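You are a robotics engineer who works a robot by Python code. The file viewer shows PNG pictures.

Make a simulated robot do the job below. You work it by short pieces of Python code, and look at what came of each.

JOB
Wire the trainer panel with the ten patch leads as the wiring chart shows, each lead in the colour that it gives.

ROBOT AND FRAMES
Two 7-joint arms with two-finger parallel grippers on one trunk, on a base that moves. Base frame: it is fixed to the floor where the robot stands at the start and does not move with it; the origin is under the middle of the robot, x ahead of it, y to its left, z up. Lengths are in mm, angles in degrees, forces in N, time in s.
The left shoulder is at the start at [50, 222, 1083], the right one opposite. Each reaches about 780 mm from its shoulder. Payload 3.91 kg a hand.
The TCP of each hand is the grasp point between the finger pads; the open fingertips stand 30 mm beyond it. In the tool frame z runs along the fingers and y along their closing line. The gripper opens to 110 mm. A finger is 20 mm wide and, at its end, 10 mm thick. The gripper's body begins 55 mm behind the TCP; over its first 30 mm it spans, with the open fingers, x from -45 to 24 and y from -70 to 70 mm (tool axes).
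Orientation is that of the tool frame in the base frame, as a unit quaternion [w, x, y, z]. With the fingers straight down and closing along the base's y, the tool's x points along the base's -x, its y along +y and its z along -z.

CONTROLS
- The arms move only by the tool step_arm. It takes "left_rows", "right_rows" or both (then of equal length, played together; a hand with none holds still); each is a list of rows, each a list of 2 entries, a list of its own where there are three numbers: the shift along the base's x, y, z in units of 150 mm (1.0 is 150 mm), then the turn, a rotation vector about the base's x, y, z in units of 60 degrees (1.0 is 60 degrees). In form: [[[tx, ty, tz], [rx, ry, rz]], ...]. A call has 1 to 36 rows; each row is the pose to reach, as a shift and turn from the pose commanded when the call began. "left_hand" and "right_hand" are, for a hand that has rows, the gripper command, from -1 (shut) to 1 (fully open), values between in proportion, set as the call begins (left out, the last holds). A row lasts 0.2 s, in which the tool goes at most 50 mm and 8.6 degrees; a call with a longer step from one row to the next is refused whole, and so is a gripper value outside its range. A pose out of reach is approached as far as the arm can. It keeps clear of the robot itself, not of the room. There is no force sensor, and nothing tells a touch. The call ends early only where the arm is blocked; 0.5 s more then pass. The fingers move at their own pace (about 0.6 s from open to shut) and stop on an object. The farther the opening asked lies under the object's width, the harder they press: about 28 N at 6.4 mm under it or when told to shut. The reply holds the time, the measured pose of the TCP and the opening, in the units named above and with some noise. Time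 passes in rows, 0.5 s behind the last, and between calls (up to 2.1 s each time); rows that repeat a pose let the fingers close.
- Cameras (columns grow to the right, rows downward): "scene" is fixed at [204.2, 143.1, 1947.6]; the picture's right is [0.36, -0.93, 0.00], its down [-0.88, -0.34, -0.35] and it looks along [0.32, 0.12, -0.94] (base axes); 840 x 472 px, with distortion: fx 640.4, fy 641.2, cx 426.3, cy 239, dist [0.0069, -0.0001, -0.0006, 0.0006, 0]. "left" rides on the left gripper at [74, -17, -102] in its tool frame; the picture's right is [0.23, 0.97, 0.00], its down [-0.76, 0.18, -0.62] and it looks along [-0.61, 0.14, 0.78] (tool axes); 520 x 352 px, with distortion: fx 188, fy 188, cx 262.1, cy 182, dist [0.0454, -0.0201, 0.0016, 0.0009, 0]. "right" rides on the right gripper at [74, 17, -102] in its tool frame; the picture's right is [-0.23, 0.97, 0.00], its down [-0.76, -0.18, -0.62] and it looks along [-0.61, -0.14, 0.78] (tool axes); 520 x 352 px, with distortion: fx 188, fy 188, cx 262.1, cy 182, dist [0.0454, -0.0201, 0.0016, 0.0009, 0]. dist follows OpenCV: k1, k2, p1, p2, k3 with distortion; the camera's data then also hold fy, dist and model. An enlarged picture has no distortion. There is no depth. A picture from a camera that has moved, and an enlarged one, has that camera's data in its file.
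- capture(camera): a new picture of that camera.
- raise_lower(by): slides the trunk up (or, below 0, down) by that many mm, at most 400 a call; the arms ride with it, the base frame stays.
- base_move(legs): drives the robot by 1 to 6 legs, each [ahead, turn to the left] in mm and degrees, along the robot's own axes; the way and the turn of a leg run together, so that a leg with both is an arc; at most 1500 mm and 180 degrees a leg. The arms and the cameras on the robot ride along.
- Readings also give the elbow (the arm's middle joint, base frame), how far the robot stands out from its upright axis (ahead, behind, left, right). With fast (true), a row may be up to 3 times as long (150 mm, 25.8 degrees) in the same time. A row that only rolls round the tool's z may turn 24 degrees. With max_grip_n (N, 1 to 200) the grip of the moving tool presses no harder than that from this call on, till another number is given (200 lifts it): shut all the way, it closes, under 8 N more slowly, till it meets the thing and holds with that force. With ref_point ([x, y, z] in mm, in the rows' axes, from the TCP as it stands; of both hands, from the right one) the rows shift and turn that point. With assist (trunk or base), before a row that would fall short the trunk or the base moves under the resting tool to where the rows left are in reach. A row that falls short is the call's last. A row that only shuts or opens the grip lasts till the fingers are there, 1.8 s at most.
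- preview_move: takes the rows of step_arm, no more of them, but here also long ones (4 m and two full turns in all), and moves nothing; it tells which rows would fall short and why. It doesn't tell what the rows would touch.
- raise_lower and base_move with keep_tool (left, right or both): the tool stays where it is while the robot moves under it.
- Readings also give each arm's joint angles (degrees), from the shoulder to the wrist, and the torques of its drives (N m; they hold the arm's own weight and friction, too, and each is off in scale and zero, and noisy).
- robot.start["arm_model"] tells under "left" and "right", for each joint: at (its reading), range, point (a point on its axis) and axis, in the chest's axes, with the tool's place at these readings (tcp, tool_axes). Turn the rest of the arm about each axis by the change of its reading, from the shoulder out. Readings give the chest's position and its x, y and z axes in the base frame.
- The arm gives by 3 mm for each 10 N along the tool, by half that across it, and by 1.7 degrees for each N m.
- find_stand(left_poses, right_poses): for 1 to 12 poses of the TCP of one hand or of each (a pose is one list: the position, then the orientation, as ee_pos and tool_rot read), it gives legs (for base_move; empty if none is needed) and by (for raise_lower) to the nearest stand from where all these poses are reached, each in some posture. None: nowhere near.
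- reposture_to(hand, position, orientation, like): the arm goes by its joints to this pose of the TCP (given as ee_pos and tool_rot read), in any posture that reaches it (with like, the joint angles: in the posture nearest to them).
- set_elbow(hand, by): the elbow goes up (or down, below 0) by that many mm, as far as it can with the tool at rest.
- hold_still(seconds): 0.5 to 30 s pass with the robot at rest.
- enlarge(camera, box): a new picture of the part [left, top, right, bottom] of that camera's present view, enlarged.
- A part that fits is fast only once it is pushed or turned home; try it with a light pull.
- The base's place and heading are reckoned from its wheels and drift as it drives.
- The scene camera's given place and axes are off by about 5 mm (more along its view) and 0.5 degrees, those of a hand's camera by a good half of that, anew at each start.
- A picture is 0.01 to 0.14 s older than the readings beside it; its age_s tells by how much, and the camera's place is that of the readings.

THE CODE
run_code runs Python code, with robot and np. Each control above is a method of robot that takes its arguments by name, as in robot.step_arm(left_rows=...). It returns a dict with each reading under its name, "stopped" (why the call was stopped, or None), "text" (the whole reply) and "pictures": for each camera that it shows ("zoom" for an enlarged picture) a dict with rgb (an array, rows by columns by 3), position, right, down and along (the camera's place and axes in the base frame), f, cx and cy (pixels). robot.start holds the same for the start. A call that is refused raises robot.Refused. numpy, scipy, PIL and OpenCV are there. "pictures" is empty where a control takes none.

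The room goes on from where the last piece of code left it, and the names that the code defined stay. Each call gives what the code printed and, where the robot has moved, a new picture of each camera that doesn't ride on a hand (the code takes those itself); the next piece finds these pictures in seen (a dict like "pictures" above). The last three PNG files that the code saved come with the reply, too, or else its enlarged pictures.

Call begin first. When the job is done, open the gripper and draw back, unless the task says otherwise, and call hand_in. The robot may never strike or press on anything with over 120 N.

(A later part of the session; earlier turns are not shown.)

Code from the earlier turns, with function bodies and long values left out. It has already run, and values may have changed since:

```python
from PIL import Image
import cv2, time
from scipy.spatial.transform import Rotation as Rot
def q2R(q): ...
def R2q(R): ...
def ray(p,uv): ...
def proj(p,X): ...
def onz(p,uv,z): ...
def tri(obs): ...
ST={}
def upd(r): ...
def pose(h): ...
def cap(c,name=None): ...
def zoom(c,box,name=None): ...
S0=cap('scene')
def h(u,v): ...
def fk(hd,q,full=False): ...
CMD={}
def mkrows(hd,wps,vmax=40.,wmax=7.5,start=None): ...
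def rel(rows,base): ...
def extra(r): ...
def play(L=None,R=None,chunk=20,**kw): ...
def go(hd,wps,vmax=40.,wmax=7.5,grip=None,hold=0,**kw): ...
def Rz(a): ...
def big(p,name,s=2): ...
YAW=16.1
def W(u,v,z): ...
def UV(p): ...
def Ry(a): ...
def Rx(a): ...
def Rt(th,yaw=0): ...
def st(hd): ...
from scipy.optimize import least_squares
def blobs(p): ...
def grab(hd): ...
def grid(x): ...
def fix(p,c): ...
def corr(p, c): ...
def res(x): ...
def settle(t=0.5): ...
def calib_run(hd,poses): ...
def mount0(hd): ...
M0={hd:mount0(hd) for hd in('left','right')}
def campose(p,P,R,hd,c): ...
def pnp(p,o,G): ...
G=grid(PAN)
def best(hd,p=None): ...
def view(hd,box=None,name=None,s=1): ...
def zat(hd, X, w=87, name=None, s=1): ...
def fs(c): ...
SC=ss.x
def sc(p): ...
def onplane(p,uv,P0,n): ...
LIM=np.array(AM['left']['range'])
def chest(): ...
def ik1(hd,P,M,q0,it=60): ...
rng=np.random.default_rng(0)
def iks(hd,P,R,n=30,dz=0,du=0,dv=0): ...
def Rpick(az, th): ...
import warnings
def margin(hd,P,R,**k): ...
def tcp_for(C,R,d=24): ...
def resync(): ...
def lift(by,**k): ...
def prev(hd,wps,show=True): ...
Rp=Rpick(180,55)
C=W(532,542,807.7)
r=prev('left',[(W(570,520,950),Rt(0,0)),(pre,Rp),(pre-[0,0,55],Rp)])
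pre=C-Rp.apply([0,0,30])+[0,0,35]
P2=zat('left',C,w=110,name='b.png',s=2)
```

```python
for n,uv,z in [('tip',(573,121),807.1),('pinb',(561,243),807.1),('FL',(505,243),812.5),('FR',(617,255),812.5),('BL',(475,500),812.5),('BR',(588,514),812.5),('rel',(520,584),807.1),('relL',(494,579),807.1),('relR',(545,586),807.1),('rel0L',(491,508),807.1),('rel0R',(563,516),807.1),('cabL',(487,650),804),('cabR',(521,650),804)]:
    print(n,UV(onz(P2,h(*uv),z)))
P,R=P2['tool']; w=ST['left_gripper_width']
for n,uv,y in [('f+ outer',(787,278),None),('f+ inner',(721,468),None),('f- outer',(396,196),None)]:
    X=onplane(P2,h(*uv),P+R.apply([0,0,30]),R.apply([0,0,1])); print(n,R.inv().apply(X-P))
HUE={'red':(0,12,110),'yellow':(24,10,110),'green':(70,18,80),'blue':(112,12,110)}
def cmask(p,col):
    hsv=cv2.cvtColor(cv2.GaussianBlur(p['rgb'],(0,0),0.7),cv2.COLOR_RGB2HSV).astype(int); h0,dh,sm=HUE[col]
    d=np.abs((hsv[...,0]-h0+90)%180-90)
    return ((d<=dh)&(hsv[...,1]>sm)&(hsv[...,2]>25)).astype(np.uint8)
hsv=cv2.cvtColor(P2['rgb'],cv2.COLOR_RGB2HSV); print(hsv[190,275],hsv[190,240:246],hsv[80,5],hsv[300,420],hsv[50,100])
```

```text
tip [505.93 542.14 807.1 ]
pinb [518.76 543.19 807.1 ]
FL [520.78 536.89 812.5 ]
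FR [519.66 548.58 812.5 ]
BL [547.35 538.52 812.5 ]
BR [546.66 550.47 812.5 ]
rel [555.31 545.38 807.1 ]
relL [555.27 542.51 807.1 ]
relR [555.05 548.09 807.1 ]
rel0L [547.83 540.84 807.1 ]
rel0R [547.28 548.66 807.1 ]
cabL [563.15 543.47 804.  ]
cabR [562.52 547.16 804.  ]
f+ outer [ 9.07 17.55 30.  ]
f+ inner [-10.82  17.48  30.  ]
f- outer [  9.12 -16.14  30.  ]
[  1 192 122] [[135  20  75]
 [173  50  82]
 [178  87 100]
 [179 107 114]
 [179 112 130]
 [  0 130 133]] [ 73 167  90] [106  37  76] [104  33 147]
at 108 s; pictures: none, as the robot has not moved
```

```python
HW=6.0; HL=14.0; PINL=14.0
def _model():
    r=1.2; pts=[]
    dirs=[np.array([np.cos(a)*np.cos(b),np.sin(a)*np.cos(b),np.sin(b)]) for a in np.radians([0,30,60,90]) for b in np.radians([0,30,60])]+[np.array([0,0,1.])]
    for sx in(-1,1):
        for sy in(-1,1):
            for sz in(-1,1):
                for d in dirs: pts.append((np.array([HW-r,HW-r,HL-r])+r*d)*[sx,sy,sz])
    an=np.linspace(0,2*np.pi,20,endpoint=False)
    ring=lambda rad,z: np.stack([rad*np.cos(an),rad*np.sin(an),np.full(len(an),z)],1)
    return np.array(pts),np.vstack([ring(4.0,-HL),ring(2.8,-HL-8)]),np.vstack([ring(2,HL),ring(2,HL+PINL-2.5),ring(1.0,HL+PINL)])
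BODY,REL,PIN=_model()   # plug frame: z along the pin
def hullp(p,X):
    uv=proj(p,X).astype(np.float32); return cv2.convexHull(uv)[:,0].astype(float)
def sdist(H,pts):
    A=H; B=np.roll(H,-1,0); E=B-A; L=np.linalg.norm(E,axis=1); k=L>1e-6; A,E,L=A[k],E[k],L[k]
    N=np.stack([E[:,1],-E[:,0]],1)/L[:,None]
    if ((H.mean(0)-A)*N).sum(1).mean()>0: N=-N
    return (pts@N.T-(A*N).sum(1)).max(1)
def contour_pts(p,col,near):
    m=cmask(p,col); m=cv2.morphologyEx(m,cv2.MORPH_CLOSE,np.ones((3,3),np.uint8))
    n,lab,stt,cen=cv2.connectedComponentsWithStats(m)
    ys,xs=np.nonzero(m&(stt[lab,4]>60)); 
    if len(xs)==0: return None,None
    i=np.argmin((xs-near[0])**2+(ys-near[1])**2); m=(lab==lab[ys[i],xs[i]]).astype(np.uint8)
    M=cv2.resize(m*255,None,fx=3,fy=3,interpolation=cv2.INTER_LINEAR)>127
    c=max(cv2.findContours(M.astype(np.uint8),cv2.RETR_EXTERNAL,cv2.CHAIN_APPROX_NONE)[0],key=len)[:,0].astype(float)
    c=(c[::6]+.5)/3-.5; Hh,Wd=m.shape
    c=c[(c[:,0]>2)&(c[:,1]>2)&(c[:,0]<Wd-3)&(c[:,1]<Hh-3)]
    return c,m
def plug_res(p,c,C,R):
    sc_=np.linalg.norm(C-p['position'])/p['f']
    return np.minimum(sdist(hullp(p,C+R.apply(BODY)),c),sdist(hullp(p,C+R.apply(REL)),c))*sc_
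def Rflat(az): 
    return Rz(YAW+az)*Ry(90)
def overlay(p,C,R,name=None,s=2,extra_pts=()):
    im=cv2.resize(p['rgb'],None,fx=s,fy=s,interpolation=cv2.INTER_CUBIC)
    if C is not None:
        for M in(BODY,REL,PIN):
            H=(hullp(p,C+R.apply(M))+.5)*s-.5; cv2.polylines(im,[np.round(H*16).astype(np.int32)],True,(0,255,255),1,cv2.LINE_AA,4)
    for X in extra_pts:
        u,v=(proj(p,X)[0]+.5)*s-.5
        if abs(u)<5000 and abs(v)<5000: cv2.drawMarker(im,(int(round(u)),int(round(v))),(255,0,255),cv2.MARKER_CROSS,12,1)
    if name: Image.fromarray(im).save(name)
    return im
ZP=807.0
def fit_table(p,col,C0,az0,z=ZP,freez=False):
    c,m=contour_pts(p,col,proj(p,C0)[0])
    dt=cv2.distanceTransform(m,cv2.DIST_L2,5); ys,xs=np.nonzero(dt>0.8*dt.max()); C1=UV(onz(p,(xs.mean(),ys.mean()),z+2))
    def f(x): return plug_res(p,c,W(x[0],x[1],x[3] if freez else z),Rflat(x[2]))
    x=[C1[0],C1[1],az0]+([z] if freez else [])
    for fsc in(1.5,0.3): x=least_squares(f,x,loss='cauchy',f_scale=fsc,diff_step=None,x_scale=1.).x
    r=f(x); return W(x[0],x[1],x[3] if freez else z),x[2],float(np.median(np.abs(r)))
C1,az,e=fit_table(P2,'red',C,180); print(UV(C1),az,e)
C2,az2,e=fit_table(P2,'red',C,180,freez=True); print(UV(C2),az2,e)
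overlay(P2,C1,Rflat(az),'b.png');
```

```text
[533.92 544.22 807.  ] 182.23845707734296 0.5234473532657231
[534.03 544.05 808.28] 180.2050961086324 0.6459649047567737
at 108 s; pictures: b.png
```

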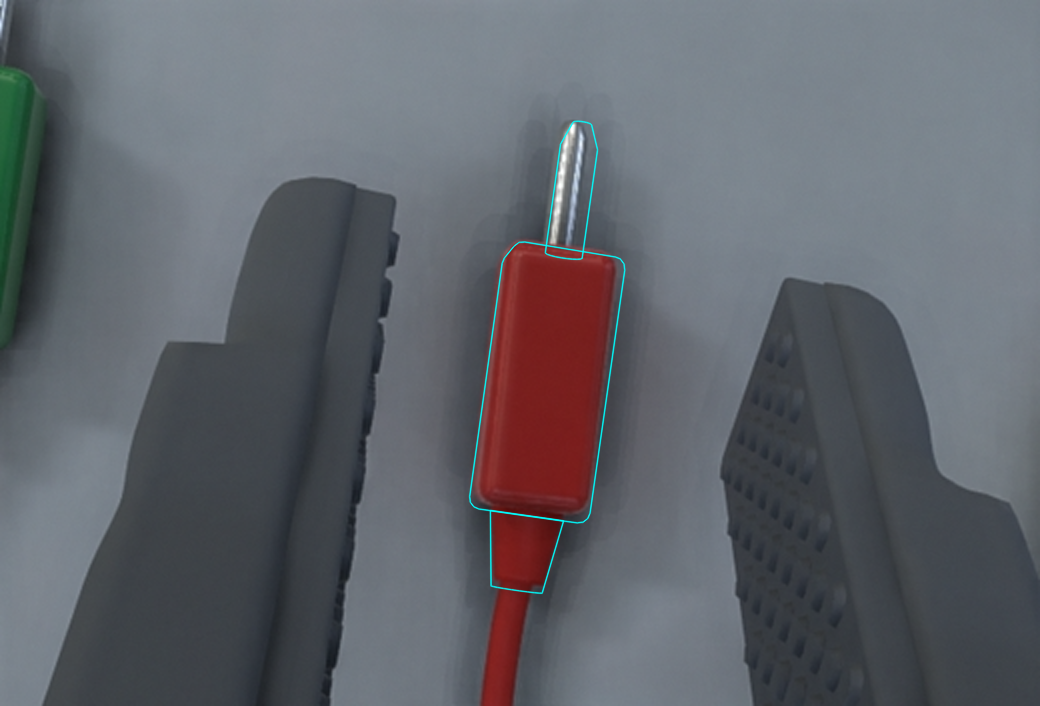

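```python
def hullp(p,X):
    uv=proj(p,X); return uv[cv2.convexHull(uv.astype(np.float32),returnPoints=False)[:,0]]
def lsq(f,x,fs,step=0.02):
    x=np.array(x,float)
    def J(x):
        f0=f(x); return np.stack([(f(x+step*np.eye(len(x))[i])-f0)/step for i in range(len(x))],1)
    for fsc in fs: x=least_squares(f,x,jac=J,loss='cauchy',f_scale=fsc,max_nfev=30).x
    return x
views=[P2]
go('left',[(W(500,560,880),Rt(15,0))]); settle(); views.append(zat('left',C1,w=110))
go('left',[(W(525,470,885),Rt(-10,40))]); settle(); views.append(zat('left',C1,w=110))
cs=[contour_pts(p,'red',proj(p,C1)[0])[0] for p in views]
def setmodel(hw,hl,r=1.2,r0=3.8,r1=2.7,rl=8.,hh=None):
    global BODY,REL,PIN,HW,HL
    HW,HL=hw,hl; pts=[]; hh=hw if hh is None else hh
    dirs=[np.array([np.cos(a)*np.cos(b),np.sin(a)*np.cos(b),np.sin(b)]) for a in np.radians([0,30,60,90]) for b in np.radians([0,30,60])]+[np.array([0,0,1.])]
    BODY=np.array([(np.array([hh-r,hw-r,hl-r])+r*d)*[sx,sy,sz] for sx in(-1,1) for sy in(-1,1) for sz in(-1,1) for d in dirs])
    an=np.linspace(0,2*np.pi,20,endpoint=False)
    ring=lambda rad,z: np.stack([rad*np.cos(an),rad*np.sin(an),np.full(len(an),z)],1)
    REL=np.vstack([ring(r0,-HL),ring(r1,-HL-rl)]); PIN=np.vstack([ring(1.9,HL),ring(1.9,HL+PINL-2.5),ring(0.9,HL+PINL)])
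def f(x):
    setmodel(x[4],x[5],x[6],x[7],x[8],x[9],x[10]); out=[]
    for k,(p,c) in enumerate(zip(views,cs)):
        d=x[11+3*k:14+3*k]; out+= [plug_res(p,c,W(*x[:3])+d,Rflat(x[3])),d*0.2]
    return np.concatenate(out)
x=lsq(f,[533.5,543.6,806.5,183.8,5.8,13.7,1.2,3.8,2.7,8,5.8]+[0]*9,(1,0.3,0.15)); print(x); f(x)
ims=[overlay(p,W(*x[:3])+x[11+3*k:14+3*k],Rflat(x[3]),s=2)[50:650,300:750] for k,p in enumerate(views)]
Image.fromarray(np.hstack(ims)).save('b.png')
```

```text
[485.75 519.54 948.65 183.97   0.53   1.51   1.07   0.21   0.21  12.72   0.93  57.97  21.84  29.05 -74.38   1.82  -2.69  37.5  -68.34  16.88]
at 113 s; pictures: scene, b.png
```

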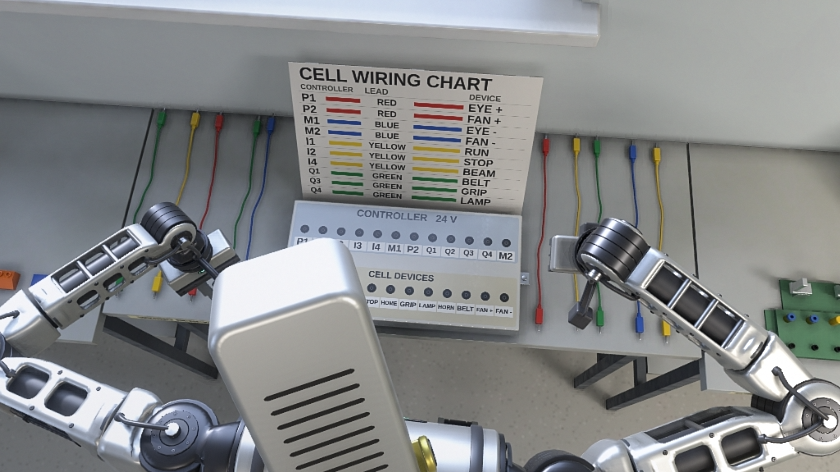

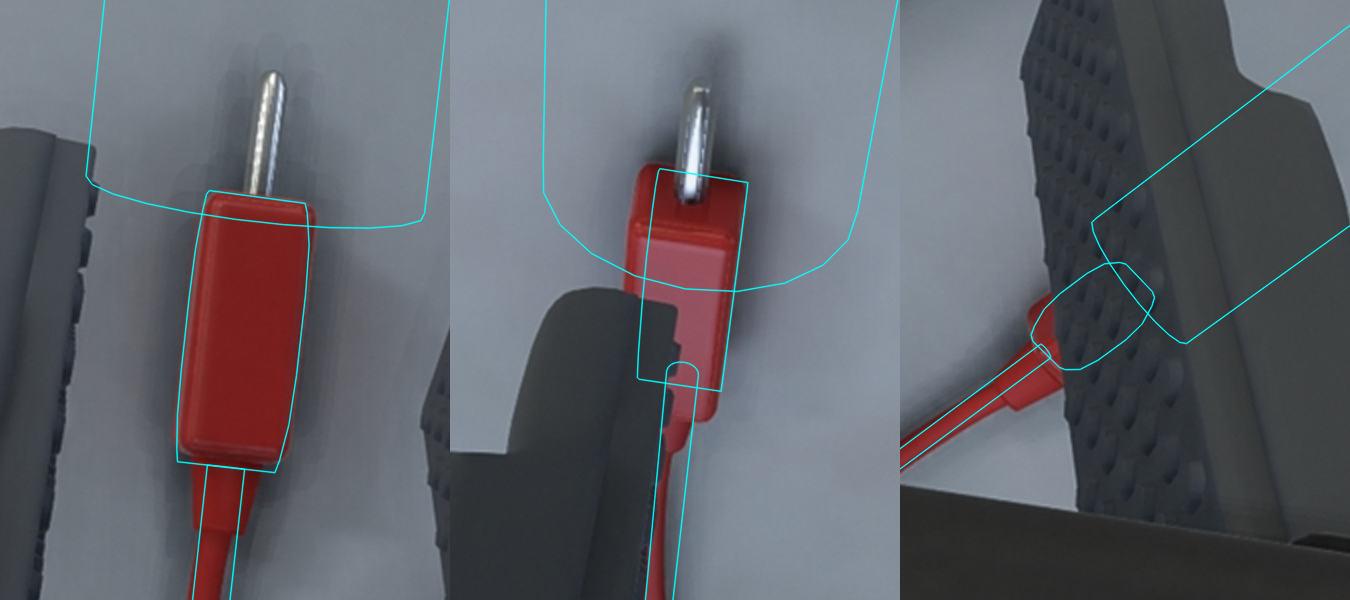

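```python
def plug_res(p,c,C,R):
    return np.minimum(sdist(hullp(p,C+R.apply(BODY)),c),sdist(hullp(p,C+R.apply(REL)),c))*150/p['f']
views=[P2]
go('left',[(W(520,490,885),Rt(-10,40))],grip=110,hold=3); settle(); views.append(zat('left',C1,w=110))
go('left',[(W(500,543,880),Rt(15,0))]); settle(); views.append(zat('left',C1,w=110))
go('left',[(W(520,590,880),Rt(0,-15))]); settle(); views.append(zat('left',C1,w=110))
setmodel(5.8,13.7)
cs=[contour_pts(p,'red',proj(p,C1)[0])[0] for p in views]
cs=[c[np.abs(plug_res(p,c,C1,Rflat(183.8)))<3.5] for p,c in zip(views,cs)]
x=lsq(f,[533.5,543.6,806.5,183.8,5.8,13.7,1.2,3.8,2.7,8,5.8]+[0]*12,(1,0.3,0.15)); print(x); f(x)
ims=[overlay(p,W(*x[:3])+x[11+3*k:14+3*k],Rflat(x[3]),s=2)[80:650,350:700] for k,p in enumerate(views)]
Image.fromarray(np.hstack(ims)).save('b.png')
```

```text
[532.94 543.77 806.85 183.25   5.58  13.58   1.52   4.11   0.7   18.47   5.93   0.18   0.37  -0.63  -0.47  -0.07   0.36   0.26  -0.34   0.17  -0.06
   0.    -0.08]
at 119 s; pictures: scene, b.png
```

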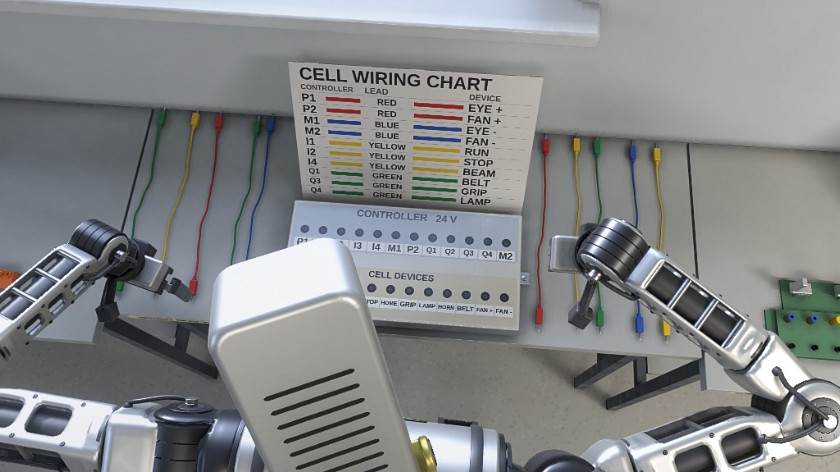

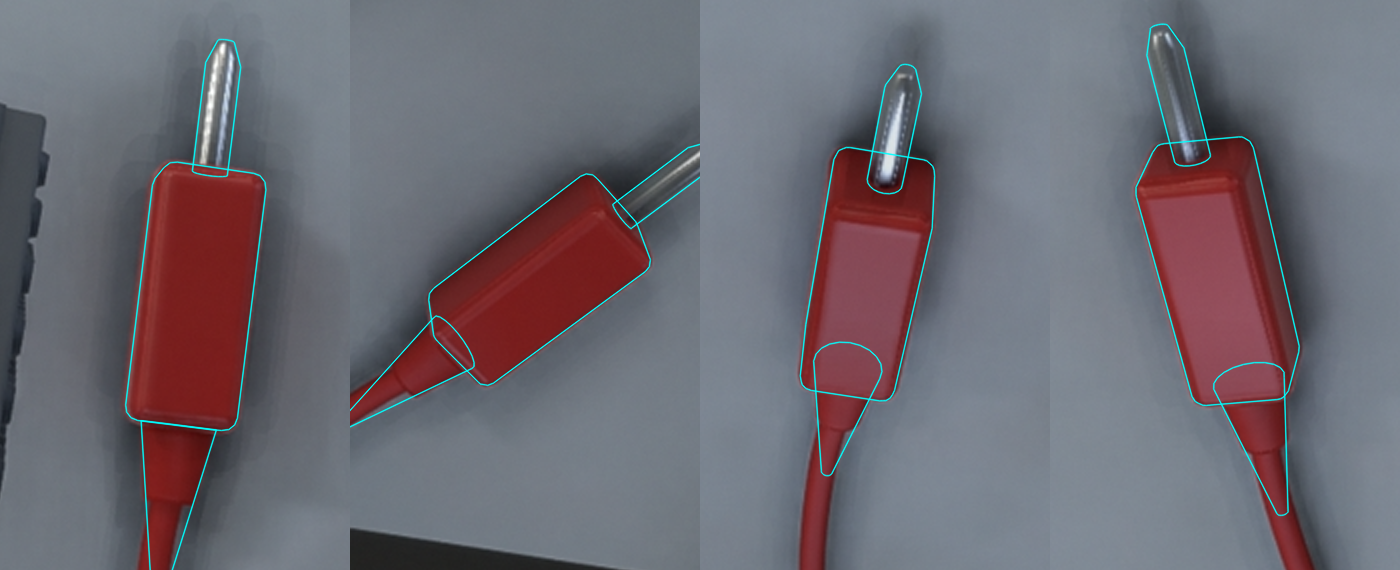

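```python
setmodel(5.7,13.6,1.5,3.8,2.6,8); ZP=806.8
def fit_table(p,col,C0,az0,z=None):
    z=ZP if z is None else z
    c,m=contour_pts(p,col,proj(p,C0)[0])
    dt=cv2.distanceTransform(m,cv2.DIST_L2,5); ys,xs=np.nonzero(dt>0.8*dt.max()); C1=UV(onz(p,(xs.mean(),ys.mean()),z+2))
    def f(x): return plug_res(p,c,W(x[0],x[1],z),Rflat(x[2]))
    x=lsq(f,[C1[0],C1[1],az0],(1.5,0.5,0.2)); r=f(x)
    return W(x[0],x[1],z),x[2],float(np.mean(np.abs(r)<0.4))
TH=55
C=W(533,543.8,807.8); Rp=Rpick(183.3,TH)
gp=C-Rp.apply([0,0,30])
print(go('left',[(gp+[0,0,25],Rp)],grip=34)); settle()
p=zat('left',C,w=110); C1,az,e=fit_table(p,'red',C,183); print(UV(C1),az,e)
Rp=Rpick(az,TH); gp=np.r_[C1[:2],807.8]-Rp.apply([0,0,30])
print(go('left',[(gp,Rp)],vmax=10)); settle(); st('left'); print(UV(gp))
pa=zat('left',C,w=110,name='a.png')
print(go('left',[(gp,Rp)],grip=0,hold=3)); st('left')
pb=zat('left',C,w=110,name='b.png')
print(go('left',[(gp+[0,0,30],Rp)],vmax=10)); settle(); st('left')
pc=zat('left',C+[0,0,30],w=110,name='c.png')
```

```text
True
[533.09 543.84 806.8 ] 183.3881709242456 0.7732342007434945
True
left UV [550.46 545.86 832.6 ] z [-0.57 -0.03 -0.82] x [-0.82 -0.05  0.57] w 34.3 q [50.7, 60.7, -64.7, 78.8, -94.0, 109.8, -158.5] el [ 386.  614. 1060.]
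[550.26 544.85 832.37]
True
left UV [550.46 545.86 832.6 ] z [-0.57 -0.03 -0.82] x [-0.82 -0.05  0.57] w 10.8 q [50.7, 60.8, -64.7, 78.8, -94.0, 109.8, -158.5] el [ 386.  614. 1060.]
True
left UV [550.13 544.7  862.7 ] z [-0.57 -0.03 -0.82] x [-0.82 -0.05  0.57] w 10.8 q [57.0, 63.3, -69.6, 81.8, -89.8, 111.2, -156.6] el [ 385.  622. 1079.]
at 126 s; pictures: scene, a.png, b.png, c.png
```

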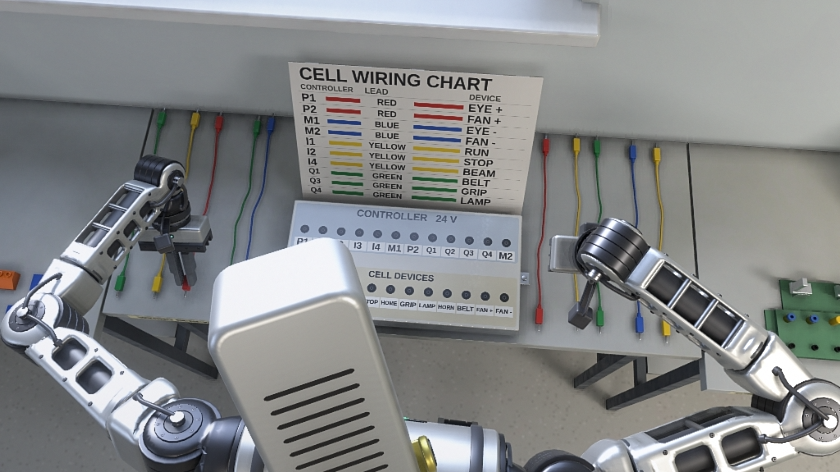

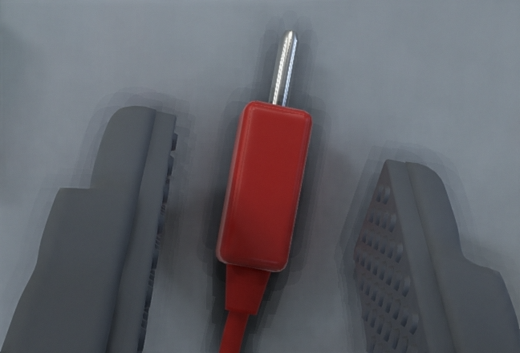

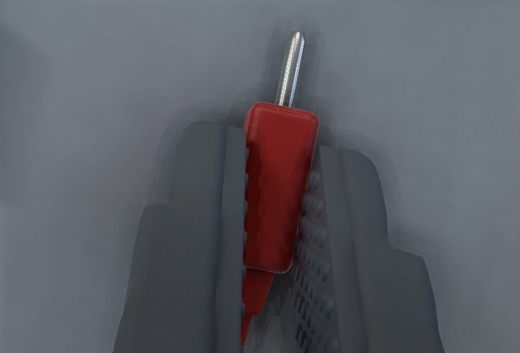

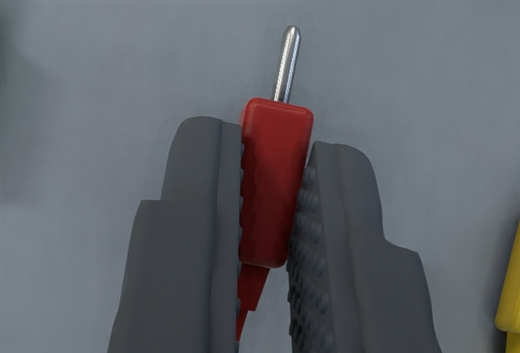

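```python
def ft(u,v,z,R): return (W(u,v,z)-R.apply([0,0,30]),R)   # fingertip pose
wp=[ft(570,543,900,Rt(-15)),ft(620,543,980,Rt(20))]
prev('left',wp+[ft(660,543,1080,Rt(45)),ft(660,543,1200,Rt(55))])
print(go('left',wp,vmax=20,wmax=6)); st('left')
view('left',name='a.png',s=2)
zoom('scene',[100,60,340,300],'b.png');
```

```text
every row is in reach
True
left UV [ 607.45  543.88 1007.6 ] z [ 0.34  0.   -0.94] x [-0.94 -0.   -0.34] w 10.8 q [62.4, 88.5, -55.7, 116.2, -97.4, 78.9, -150.2] el [ 283.  665. 1156.]
at 129 s; pictures: scene, a.png, b.png
```

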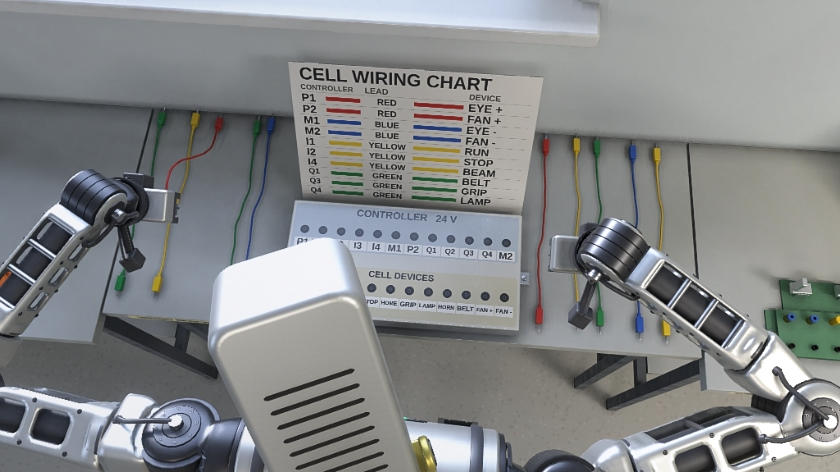

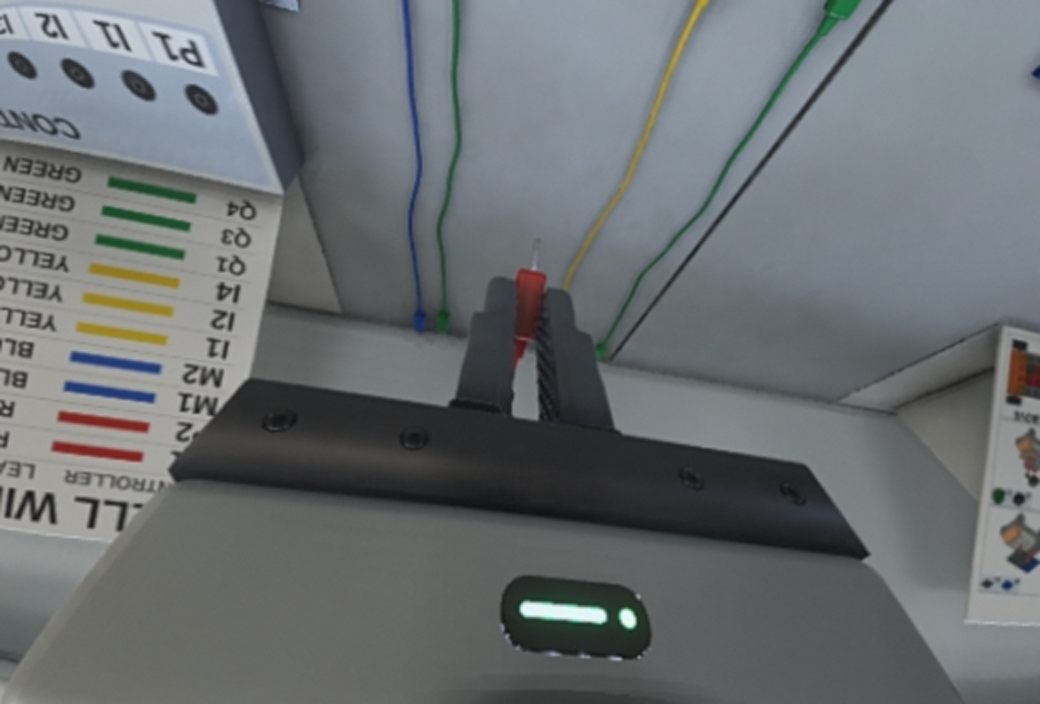

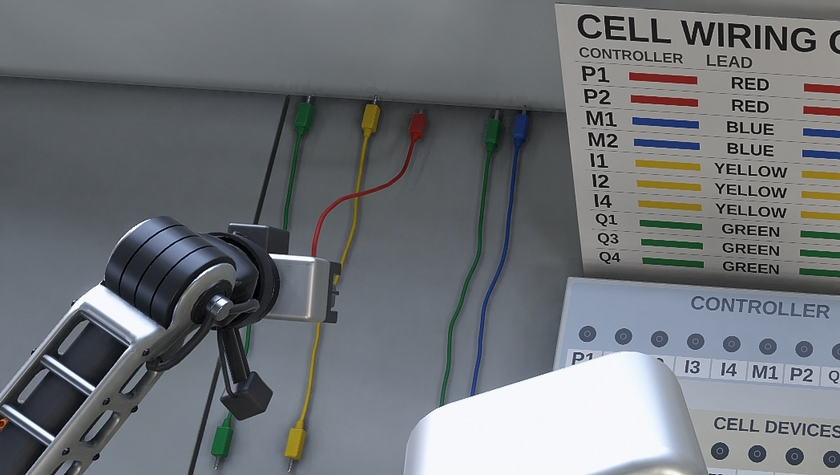

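```python
print(go('left',[ft(640,543,1070,Rt(40)),ft(640,543,1200,Rt(55))],vmax=12,wmax=5)); st('left')
wp=[(W(560,0,1020),Rt(35,30)),(W(560,100,1000),Rt(45,45))]
print(go('right',wp,grip=110)); settle(1); st('right')
view('right',name='a.png',s=2)
zoom('scene',[40,20,340,320],'b.png');
```

```text
True
left UV [ 615.99  543.18 1217.4 ] z [ 0.82  0.   -0.57] x [-0.57  0.   -0.82] w 10.8 q [74.4, 94.1, -36.2, 120.6, -96.6, 74.5, -149.4] el [ 253.  666. 1170.]
True
right UV [ 559.28  100.76 1000.7 ] z [ 0.5   0.51 -0.7 ] x [-0.5  -0.5  -0.71] w 109.9 q [80.9, 46.0, -85.4, 138.8, -130.4, 62.9, -126.8] el [ 449. -285. 1117.]
at 136 s; pictures: scene, a.png, b.png
```

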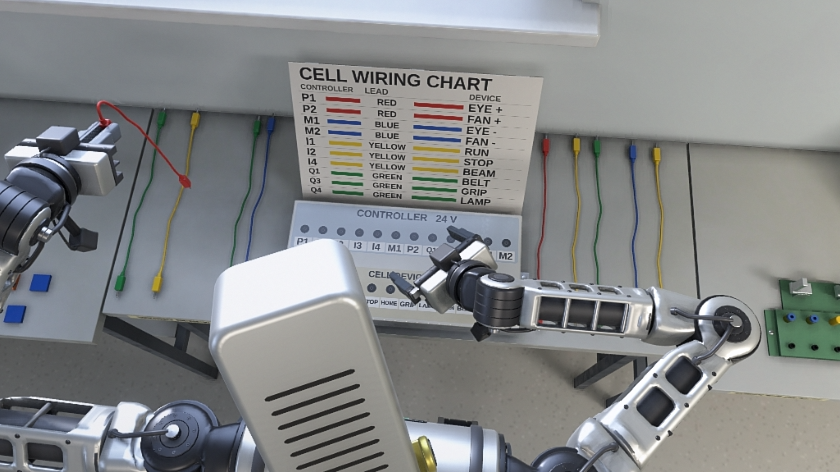

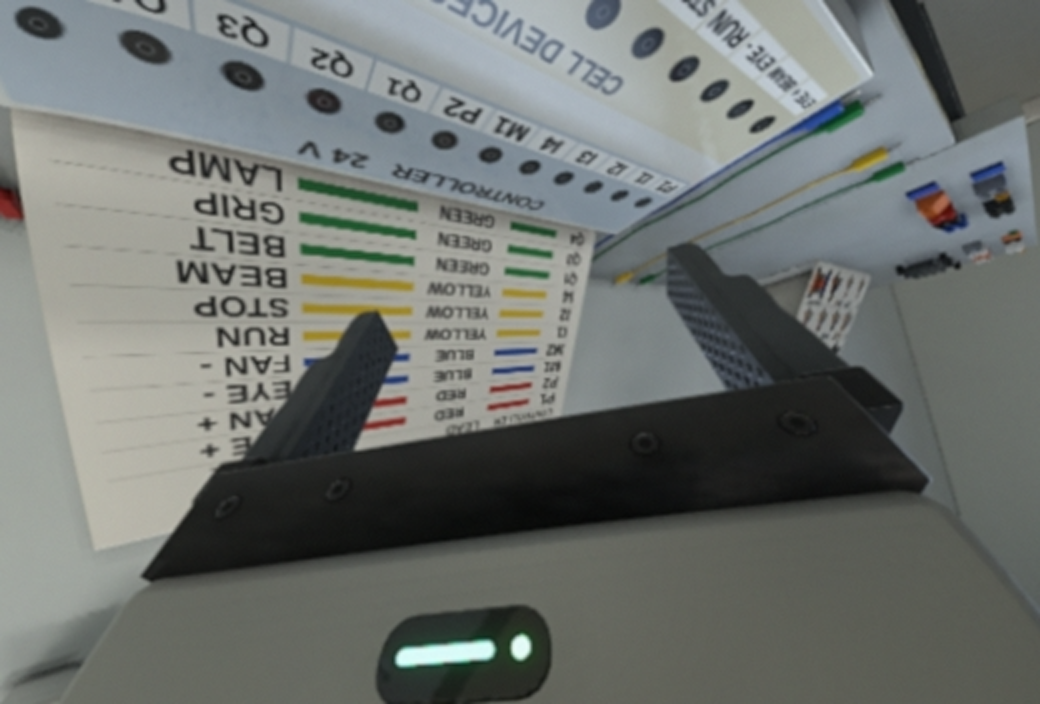

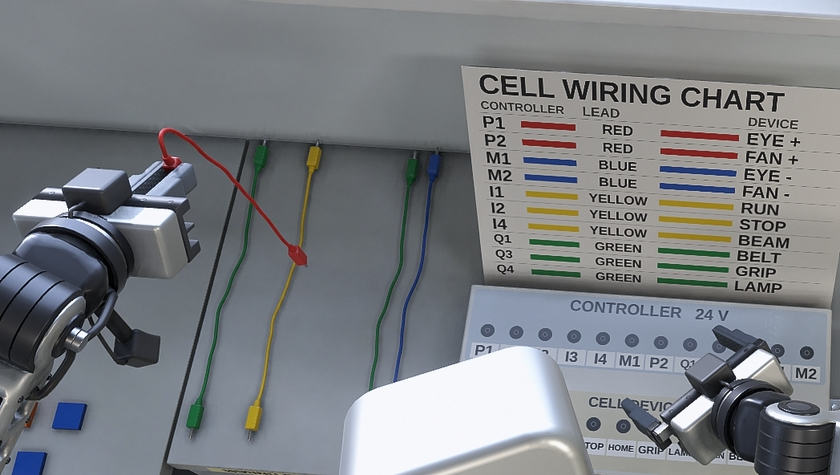

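```python
def sock(i): return UV(G[i])
print(sock(0),sock(11),sock(12),sock(23))
for yaw in(30,45,60,75):
    R=Rt(30,yaw); print(yaw,end=' '); r=prev('right',[ft(600,230,960,Rt(30,40)),ft(653,344,920,R),ft(653,344,858,R)]); print(margin('right',*ft(653,344,858,R)))
for yaw in(-15,-30):
    prev('left',[ft(550,250,1200,Rt(55,yaw)),ft(520,430,950,Rt(55,0)),ft(549,344,900,Rt(55,0)),ft(549,344,858,Rt(55,0))])
```

```text
[651.01 344.24 845.3 ] [654.99 -29.74 845.3 ] [547.01 343.14 845.3 ] [550.99 -30.84 845.3 ]
30 every row is in reach
None
45 every row is in reach
None
60 every row is in reach
None
75 right hand would fall short: row 8, 9, 10, 11 (row 8: joint 7 at its end (1 is at the shoulder); short by 13.0 mm and 4.0 degrees; another posture of the arm reaches the last pose; with assist the robot looks for a place from which the rows are in reach)
None
left hand would fall short: row 8, 9, 10, 11, 12, 13, 14, 15, 16, 17, 18, 19 (row 8: joint 4 at its end (1 is at the shoulder); short by 34.0 mm and 2.0 degrees; the last pose is in reach with the trunk moved by 50.0 mm; with assist the robot looks for a place from which the rows are in reach)
left hand would fall short: row 8, 9, 10, 11, 12, 13, 14, 15, 16, 17, 18, 19 (row 8: joint 4 at its end (1 is at the shoulder); short by 33.0 mm and 3.0 degrees; the last pose is in reach with the trunk moved by 50.0 mm; with assist the robot looks for a place from which the rows are in reach)
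at 136 s; pictures: scene
```

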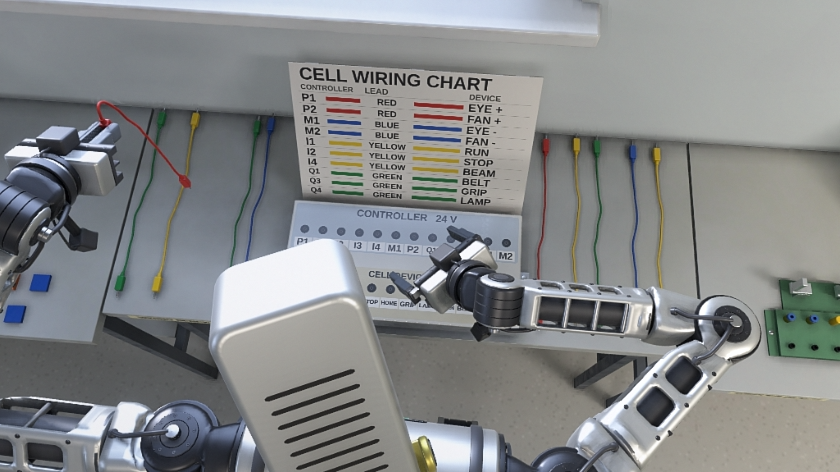

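```python
OFF=np.zeros(3); YAW0=YAW
GB=np.array([Rz(-YAW).apply(g) for g in G])     # sockets in bench frame
def W(u,v,z): return Rz(YAW).apply([u,v,z])+OFF
def UV(p): return Rz(-YAW).apply(np.array(p,float)-OFF)
def Wd(u,v,z): return Rz(YAW).apply([u,v,z])
def GW(): return Rz(YAW).apply(GB)+OFF
def sock(i): return GB[i].copy()
def sc(p):
    q=corr(p,SC); R=Rz(YAW-YAW0); q=dict(q); q['position']=R.apply(q['position'])+OFF
    for k in('right','down','along'): q[k]=R.apply(q[k])
    return q
def match(p,tol=7):
    Gw=GW(); B=blobs(p)
    if len(B)==0: return []
    X=np.array([onz(p,b,Gw[0,2]) for b in B]); D=X[:,None,:2]-Gw[None,:,:2]; d=np.linalg.norm(D,axis=2); i=d.argmin(1); e=D[np.arange(len(B)),i]
    ok=np.linalg.norm(e,axis=1)<15
    if ok.sum()==0: return []
    med=np.median(e[ok],0)
    return [(int(i[k]),B[k]) for k in range(len(B)) if ok[k] and np.linalg.norm(e[k]-med)<tol]
def register(ps):
    global OFF,YAW
    ob=[match(p) for p in ps]; c0=W(601,157,0)
    def f(x):
        Gw=Rz(x[2]).apply(GW()-c0)+c0+[x[0],x[1],0]
        return np.concatenate([(proj(p,Gw[[i for i,b in o]])-np.array([b for i,b in o])).ravel() for p,o in zip(ps,ob) if o])
    s=least_squares(f,np.zeros(3),loss='soft_l1',f_scale=0.7)
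    OFF=Rz(s.x[2]).apply(OFF-c0)+c0+[s.x[0],s.x[1],0]; YAW+=s.x[2]
    print('register',[len(o) for o in ob],s.x,round(float(np.std(s.fun)),2),'OFF',OFF,'YAW',round(YAW,2))
def drive(legs,**k):
    r=upd(robot.base_move(legs=legs,**k))
    if r['stopped'] or extra(r): print(r['stopped'],extra(r))
    settle(1.0); resync(); print('base',UV(ST['chest position']),ST['robot x, y, heading'][2]-YAW)
def iks(hd,P,R,n=30,dz=0,du=0,dv=0,dphi=0):
    c,A=chest(); c=c+Wd(du,dv,dz); A=Rz(dphi).as_matrix()@A; Pc=A.T@(P-c); M=A.T@R.as_matrix(); out=[]
    for i in range(n):
        q0=rng.uniform([20,0,-140,20,-160,-110,-170],[160,100,0,130,160,110,170])
        q=ik1(hd,Pc,M,q0)
        if q is not None:
            el=fk(hd,q,True)[2][3]; out.append((float(np.min(np.minimum(q-LIM[:,0],LIM[:,1]-q))),q.round(),UV(A@el+c).round()))
    return sorted(out,key=lambda t:-t[0])
drive([[-60,0]])
ps=[]
for w in [ft(600,100,930,Rt(20,20)),ft(580,60,930,Rt(10,0)),ft(560,130,920,Rt(30,30))]:
    go('right',[w]); settle(); ps.append(view('right'))
register(ps); st('left'); st('right')
prev('right',[ft(600,230,960,Rt(30,40)),ft(653,344,920,Rt(30,45)),ft(653,344,858,Rt(30,45))])
prev('left',[ft(550,250,1200,Rt(55,-25)),ft(520,430,950,Rt(55,0)),ft(549,344,900,Rt(55,0)),ft(549,344,858,Rt(55,0))]);
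```

```text
base [ 133.08  149.14 1152.4 ] -1.6000000000000014
register [19, 18, 17] [-0.13 -0.15 -0.15] 0.51 OFF [-0.99  1.29  0.  ] YAW 15.95
left UV [ 555.36  545.63 1216.6 ] z [ 0.82  0.   -0.58] x [-0.58  0.   -0.82] w 10.8 q [74.2, 94.4, -36.5, 120.8, -96.6, 74.0, -149.3] el [ 188.  669. 1169.]
right UV [547.7  123.18 944.9 ] z [ 0.43  0.25 -0.87] x [-0.75 -0.43 -0.5 ] w 109.9 q [81.8, 29.9, -90.3, 120.1, -124.7, 74.7, -117.7] el [ 440. -212. 1113.]
every row is in reach
left hand would fall short: row 9, 10, 11, 12, 13, 14, 15, 16, 17, 18, 19 (row 9: joint 4 at its end (1 is at the shoulder); short by 17.0 mm and 1.0 degrees; another posture of the arm reaches the last pose; with assist the robot looks for a place from which the rows are in reach)
at 147 s; pictures: scene
```

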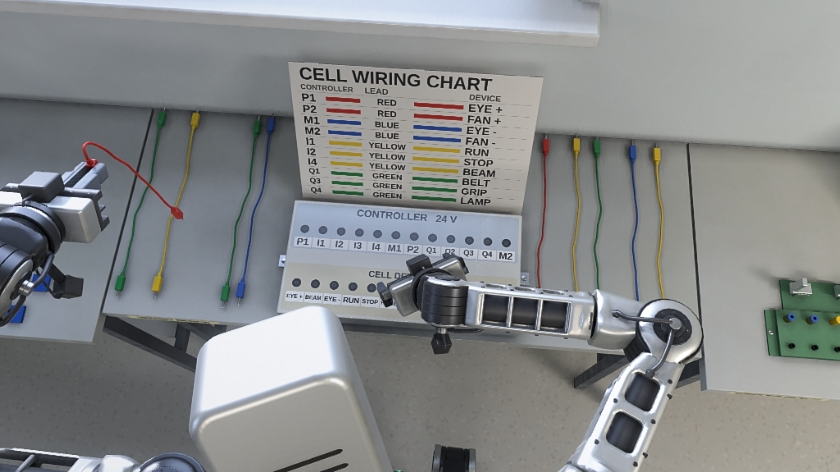

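```python
prev('left',[ft(580,300,1200,Rt(55,-25)),ft(600,420,1000,Rt(55,0)),ft(560,420,930,Rt(55,0)),ft(549,344,900,Rt(55,0)),ft(549,344,858,Rt(55,0))]);
print(go('right',[ft(540,150,960,Rt(30,35))],grip=70))
print(go('left',[ft(600,420,1200,Rt(55,-10)),ft(570,290,1200,Rt(55,-25))],vmax=15,wmax=3)); settle(3); st('left'); st('right')
pa=view('right',name='a.png',s=2)
pb=zoom('scene',[200,100,440,300],'b.png')
```

```text
left hand would fall short: row 15, 16, 17, 18 (row 15: joint 4, 5 at its end (1 is at the shoulder); short by 39.0 mm and 0.0 degrees; another posture of the arm reaches the last pose; with assist the robot looks for a place from which the rows are in reach)
True
True
left UV [ 547.78  303.29 1215.7 ] z [ 0.74 -0.35 -0.57] x [-0.52  0.24 -0.82] w 10.8 q [84.9, 53.7, -40.1, 131.0, -105.0, 91.2, -133.4] el [ 381.  600. 1149.]
right UV [527.63 141.4  984.3 ] z [ 0.41  0.29 -0.86] x [-0.71 -0.5  -0.5 ] w 70.1 q [86.0, 27.5, -86.8, 122.7, -118.4, 77.6, -119.2] el [ 448. -202. 1133.]
at 156 s; pictures: scene, a.png, b.png
```

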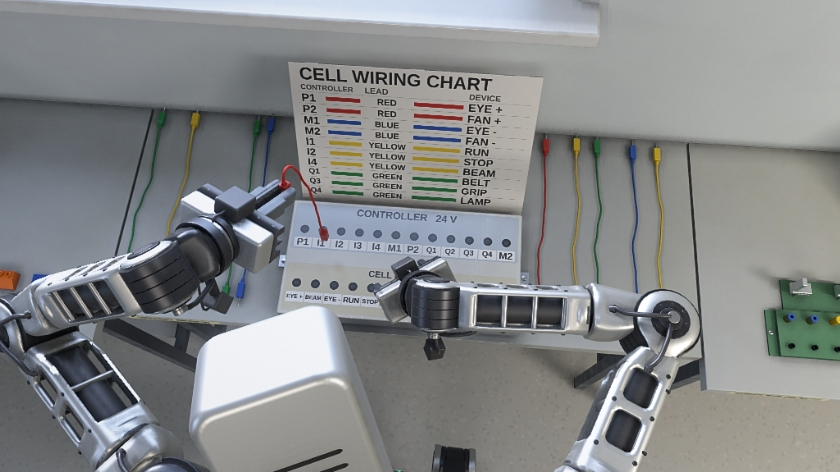

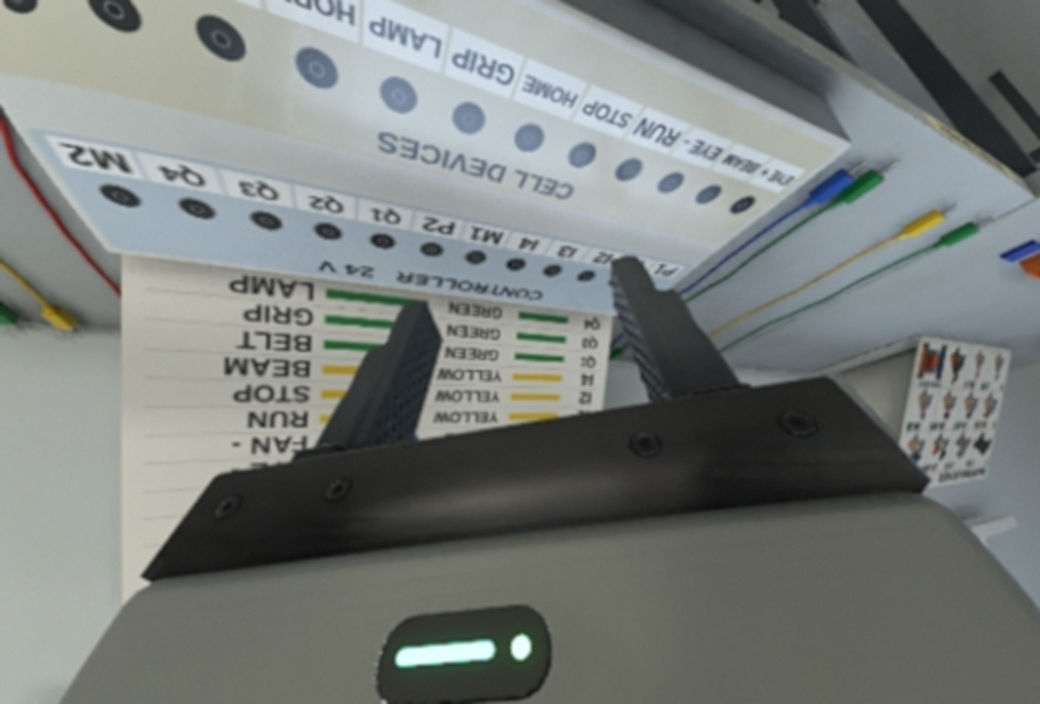

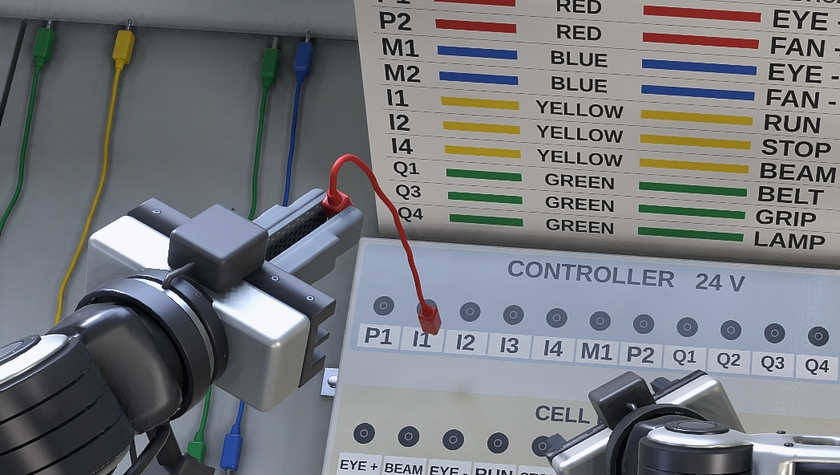

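```python
pl=view('left',name='a.png',s=2)
for z in(950,1000,1050): print(UV(onz(sc(pb),(430,320),z)),proj(pl,onz(sc(pb),(430,320),z))*2)
```

```text
[603.95 284.55 950.  ] [[ 626.2  -203.27]]
[ 585.87  274.27 1000.  ] [[ 580.66 -150.21]]
[ 567.79  263.98 1050.  ] [[525.38 -78.01]]
at 156 s; pictures: a.png
```

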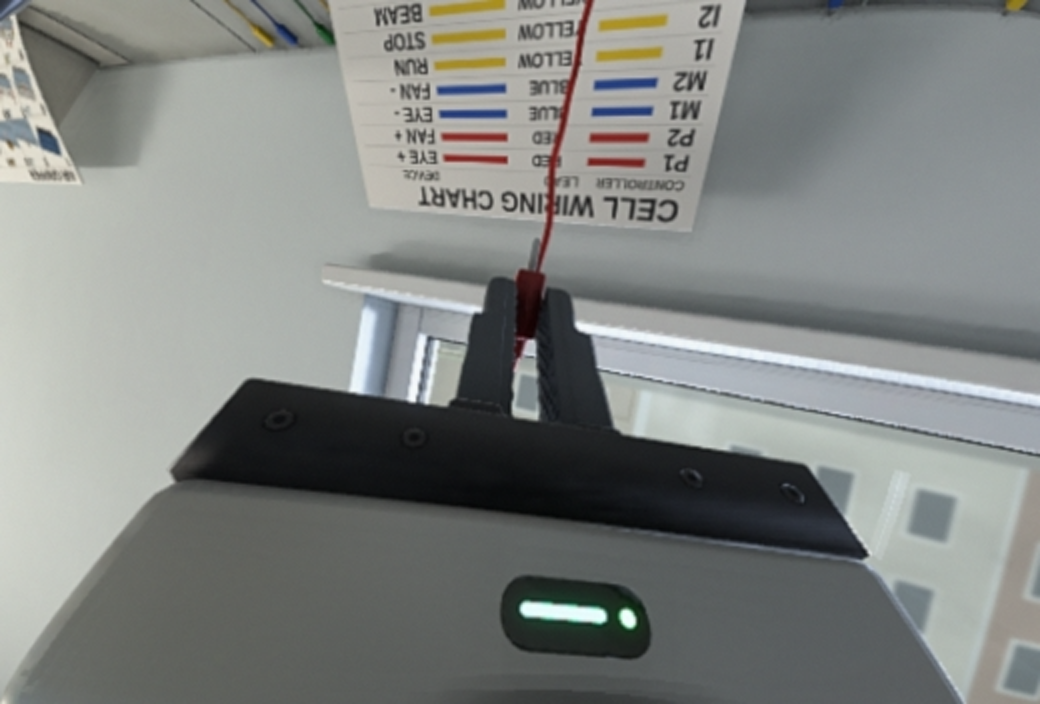

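```python
print(go('right',[ft(548,243,965,Rt(30,35))],vmax=25)); settle(1); st('right')
pa=view('right',name='a.png',s=1)
pz=zat('right',W(600,283,960),w=130,name='b.png',s=2)
ps_=zat('scene',W(600,283,960),w=140,name='c.png')
```

```text
True
right UV [535.39 235.17 989.6 ] z [ 0.41  0.29 -0.86] x [-0.71 -0.5  -0.5 ] w 70.1 q [87.3, 8.6, -87.2, 107.4, -118.9, 79.3, -115.8] el [ 475. -106. 1138.]
at 158 s; pictures: scene, a.png, b.png, c.png
```

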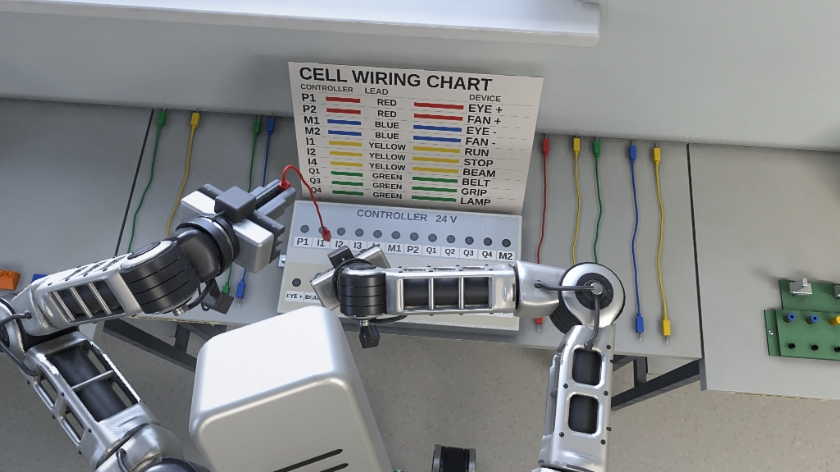

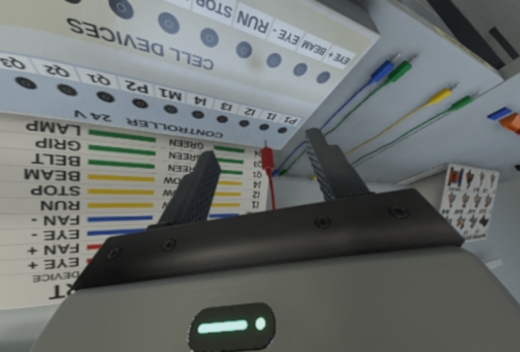

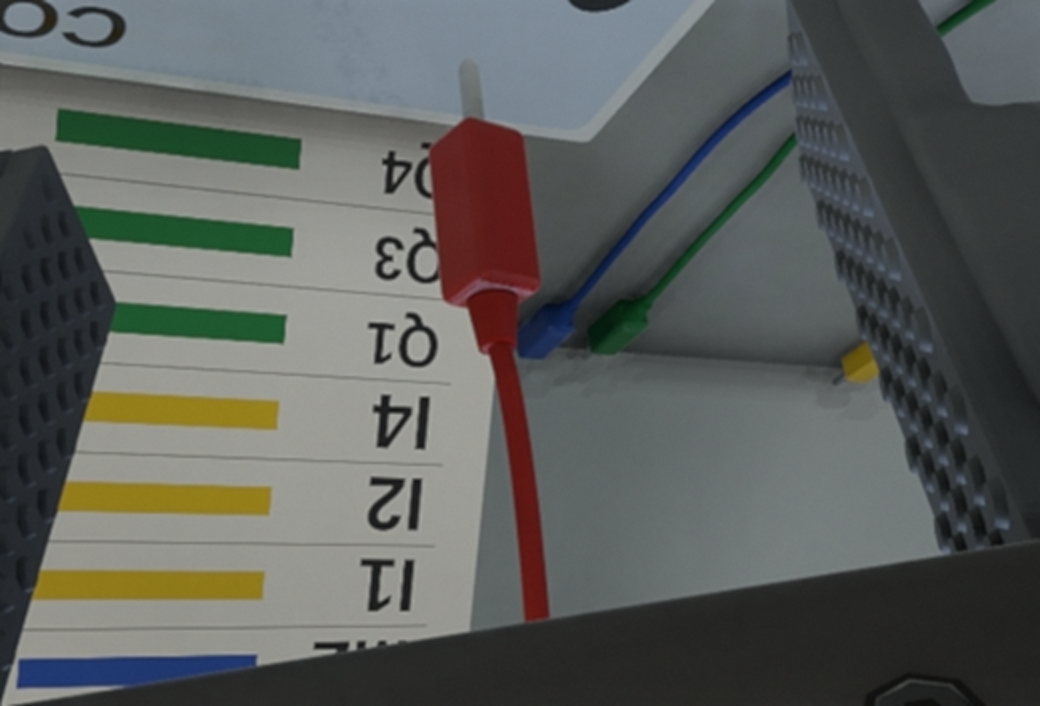

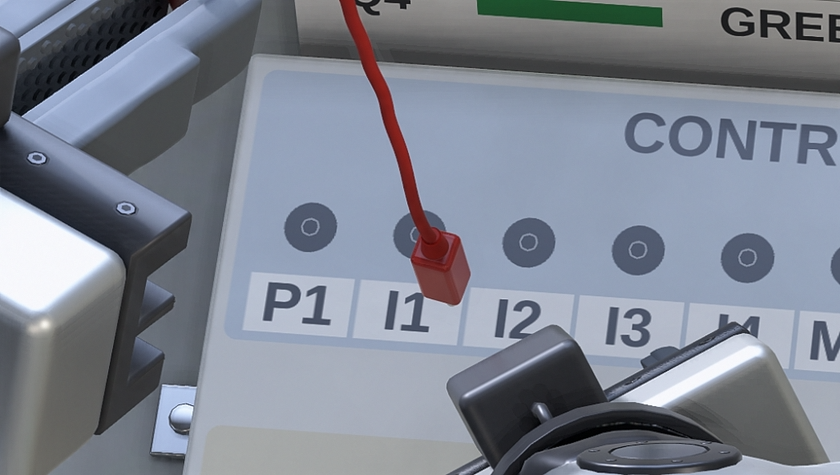

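```python
def blobc(p,col,near):
    c,m=contour_pts(p,col,near)
    dt=cv2.distanceTransform(m,cv2.DIST_L2,5); ys,xs=np.nonzero(dt>0.8*dt.max()); return np.array([xs.mean(),ys.mean()]),c,dt.max()
def Rhang(roll): return Rz(YAW+roll)*Rx(180)
def pres(p,c,C,R,D):
    return np.minimum(sdist(hullp(p,C+R.apply(BODY)),c),sdist(hullp(p,C+R.apply(REL)),c))*D/p['f']
def fit_air(ps,col,C0,rolls=(0,30,60),R0=None):
    bs=[blobc(p,col,proj(p,C0)[0]) for p in ps]
    C1=tri([(p,b[0]) for p,b in zip(ps,bs)])[0] if len(ps)>1 else C0
    Ds=[np.linalg.norm(C1-p['position']) for p in ps]
    cs=[b[1][np.linalg.norm(b[1]-b[0],axis=1)*D/p['f']<24] for p,b,D in zip(ps,bs,Ds)]
    bst=None
    for ro in rolls:
        Rr=Rhang(ro) if R0 is None else R0
        def f(x):
            R=Rot.from_rotvec(np.radians(x[3:6]))*Rr; out=[]
            for k,(p,c,D) in enumerate(zip(ps,cs,Ds)):
                d=np.zeros(3) if k==0 else x[3+3*k:6+3*k]
                out+=[pres(p,c,C1+x[:3]+d,R,D),d*0.15]
            return np.concatenate(out)
        x=lsq(f,np.zeros(3+3*len(ps)),(1.5,0.5,0.25)); r=f(x); cost=np.log1p((r/0.25)**2).mean()
        if bst is None or cost<bst[0]: bst=(cost,x,Rot.from_rotvec(np.radians(x[3:6]))*Rr)
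    cost,x,R=bst
    return C1+x[:3],R,cost,x[6:]
def desc(C,R):
    M=(Rz(-YAW)*R).as_matrix(); return 'C %s axis %s roll %.1f'%(UV(C),M[:,2],np.degrees(np.arctan2(M[1,0],M[0,0]))%90)
t=time.time(); Cp,Rpl,cost,d=fit_air([pz,sc(ps_)],'red',W(600,283,960)); print(desc(Cp,Rpl),cost,d,time.time()-t)
def crop(im,p,X,s,w=300,hh=400):
    u,v=(proj(p,X)[0]*s).astype(int); im=cv2.copyMakeBorder(im,hh,hh,w,w,cv2.BORDER_CONSTANT); u=int(np.clip(u,0,im.shape[1]-2*w)); v=int(np.clip(v,0,im.shape[0]-2*hh)); return im[v+hh//2:v+hh//2+hh,u+w//2:u+w//2+w]
Image.fromarray(np.hstack([crop(overlay(pz,Cp,Rpl),pz,Cp,2),crop(overlay(sc(ps_),Cp+d,Rpl),sc(ps_),Cp,2)])).save('a.png')
for i in range(8):
    p=zat('right',Cp,w=130); print(blobc(p,'red',proj(p,Cp)[0])[0],end=' '); settle(0.7)
```

```text
C [613.91 286.87 930.04] axis [-0.7  -0.33 -0.63] roll 82.8 1.9878191947593635 [  47.12   47.36 -160.95] 3.602478504180908
[261.02 169.71] [261.17 169.59] [260.99 169.12] [260.91 169.47] [260.95 169.42] [260.99 169.11] [261.03 169.11] [260.98 169.14]
at 164 s; pictures: scene, a.png
```

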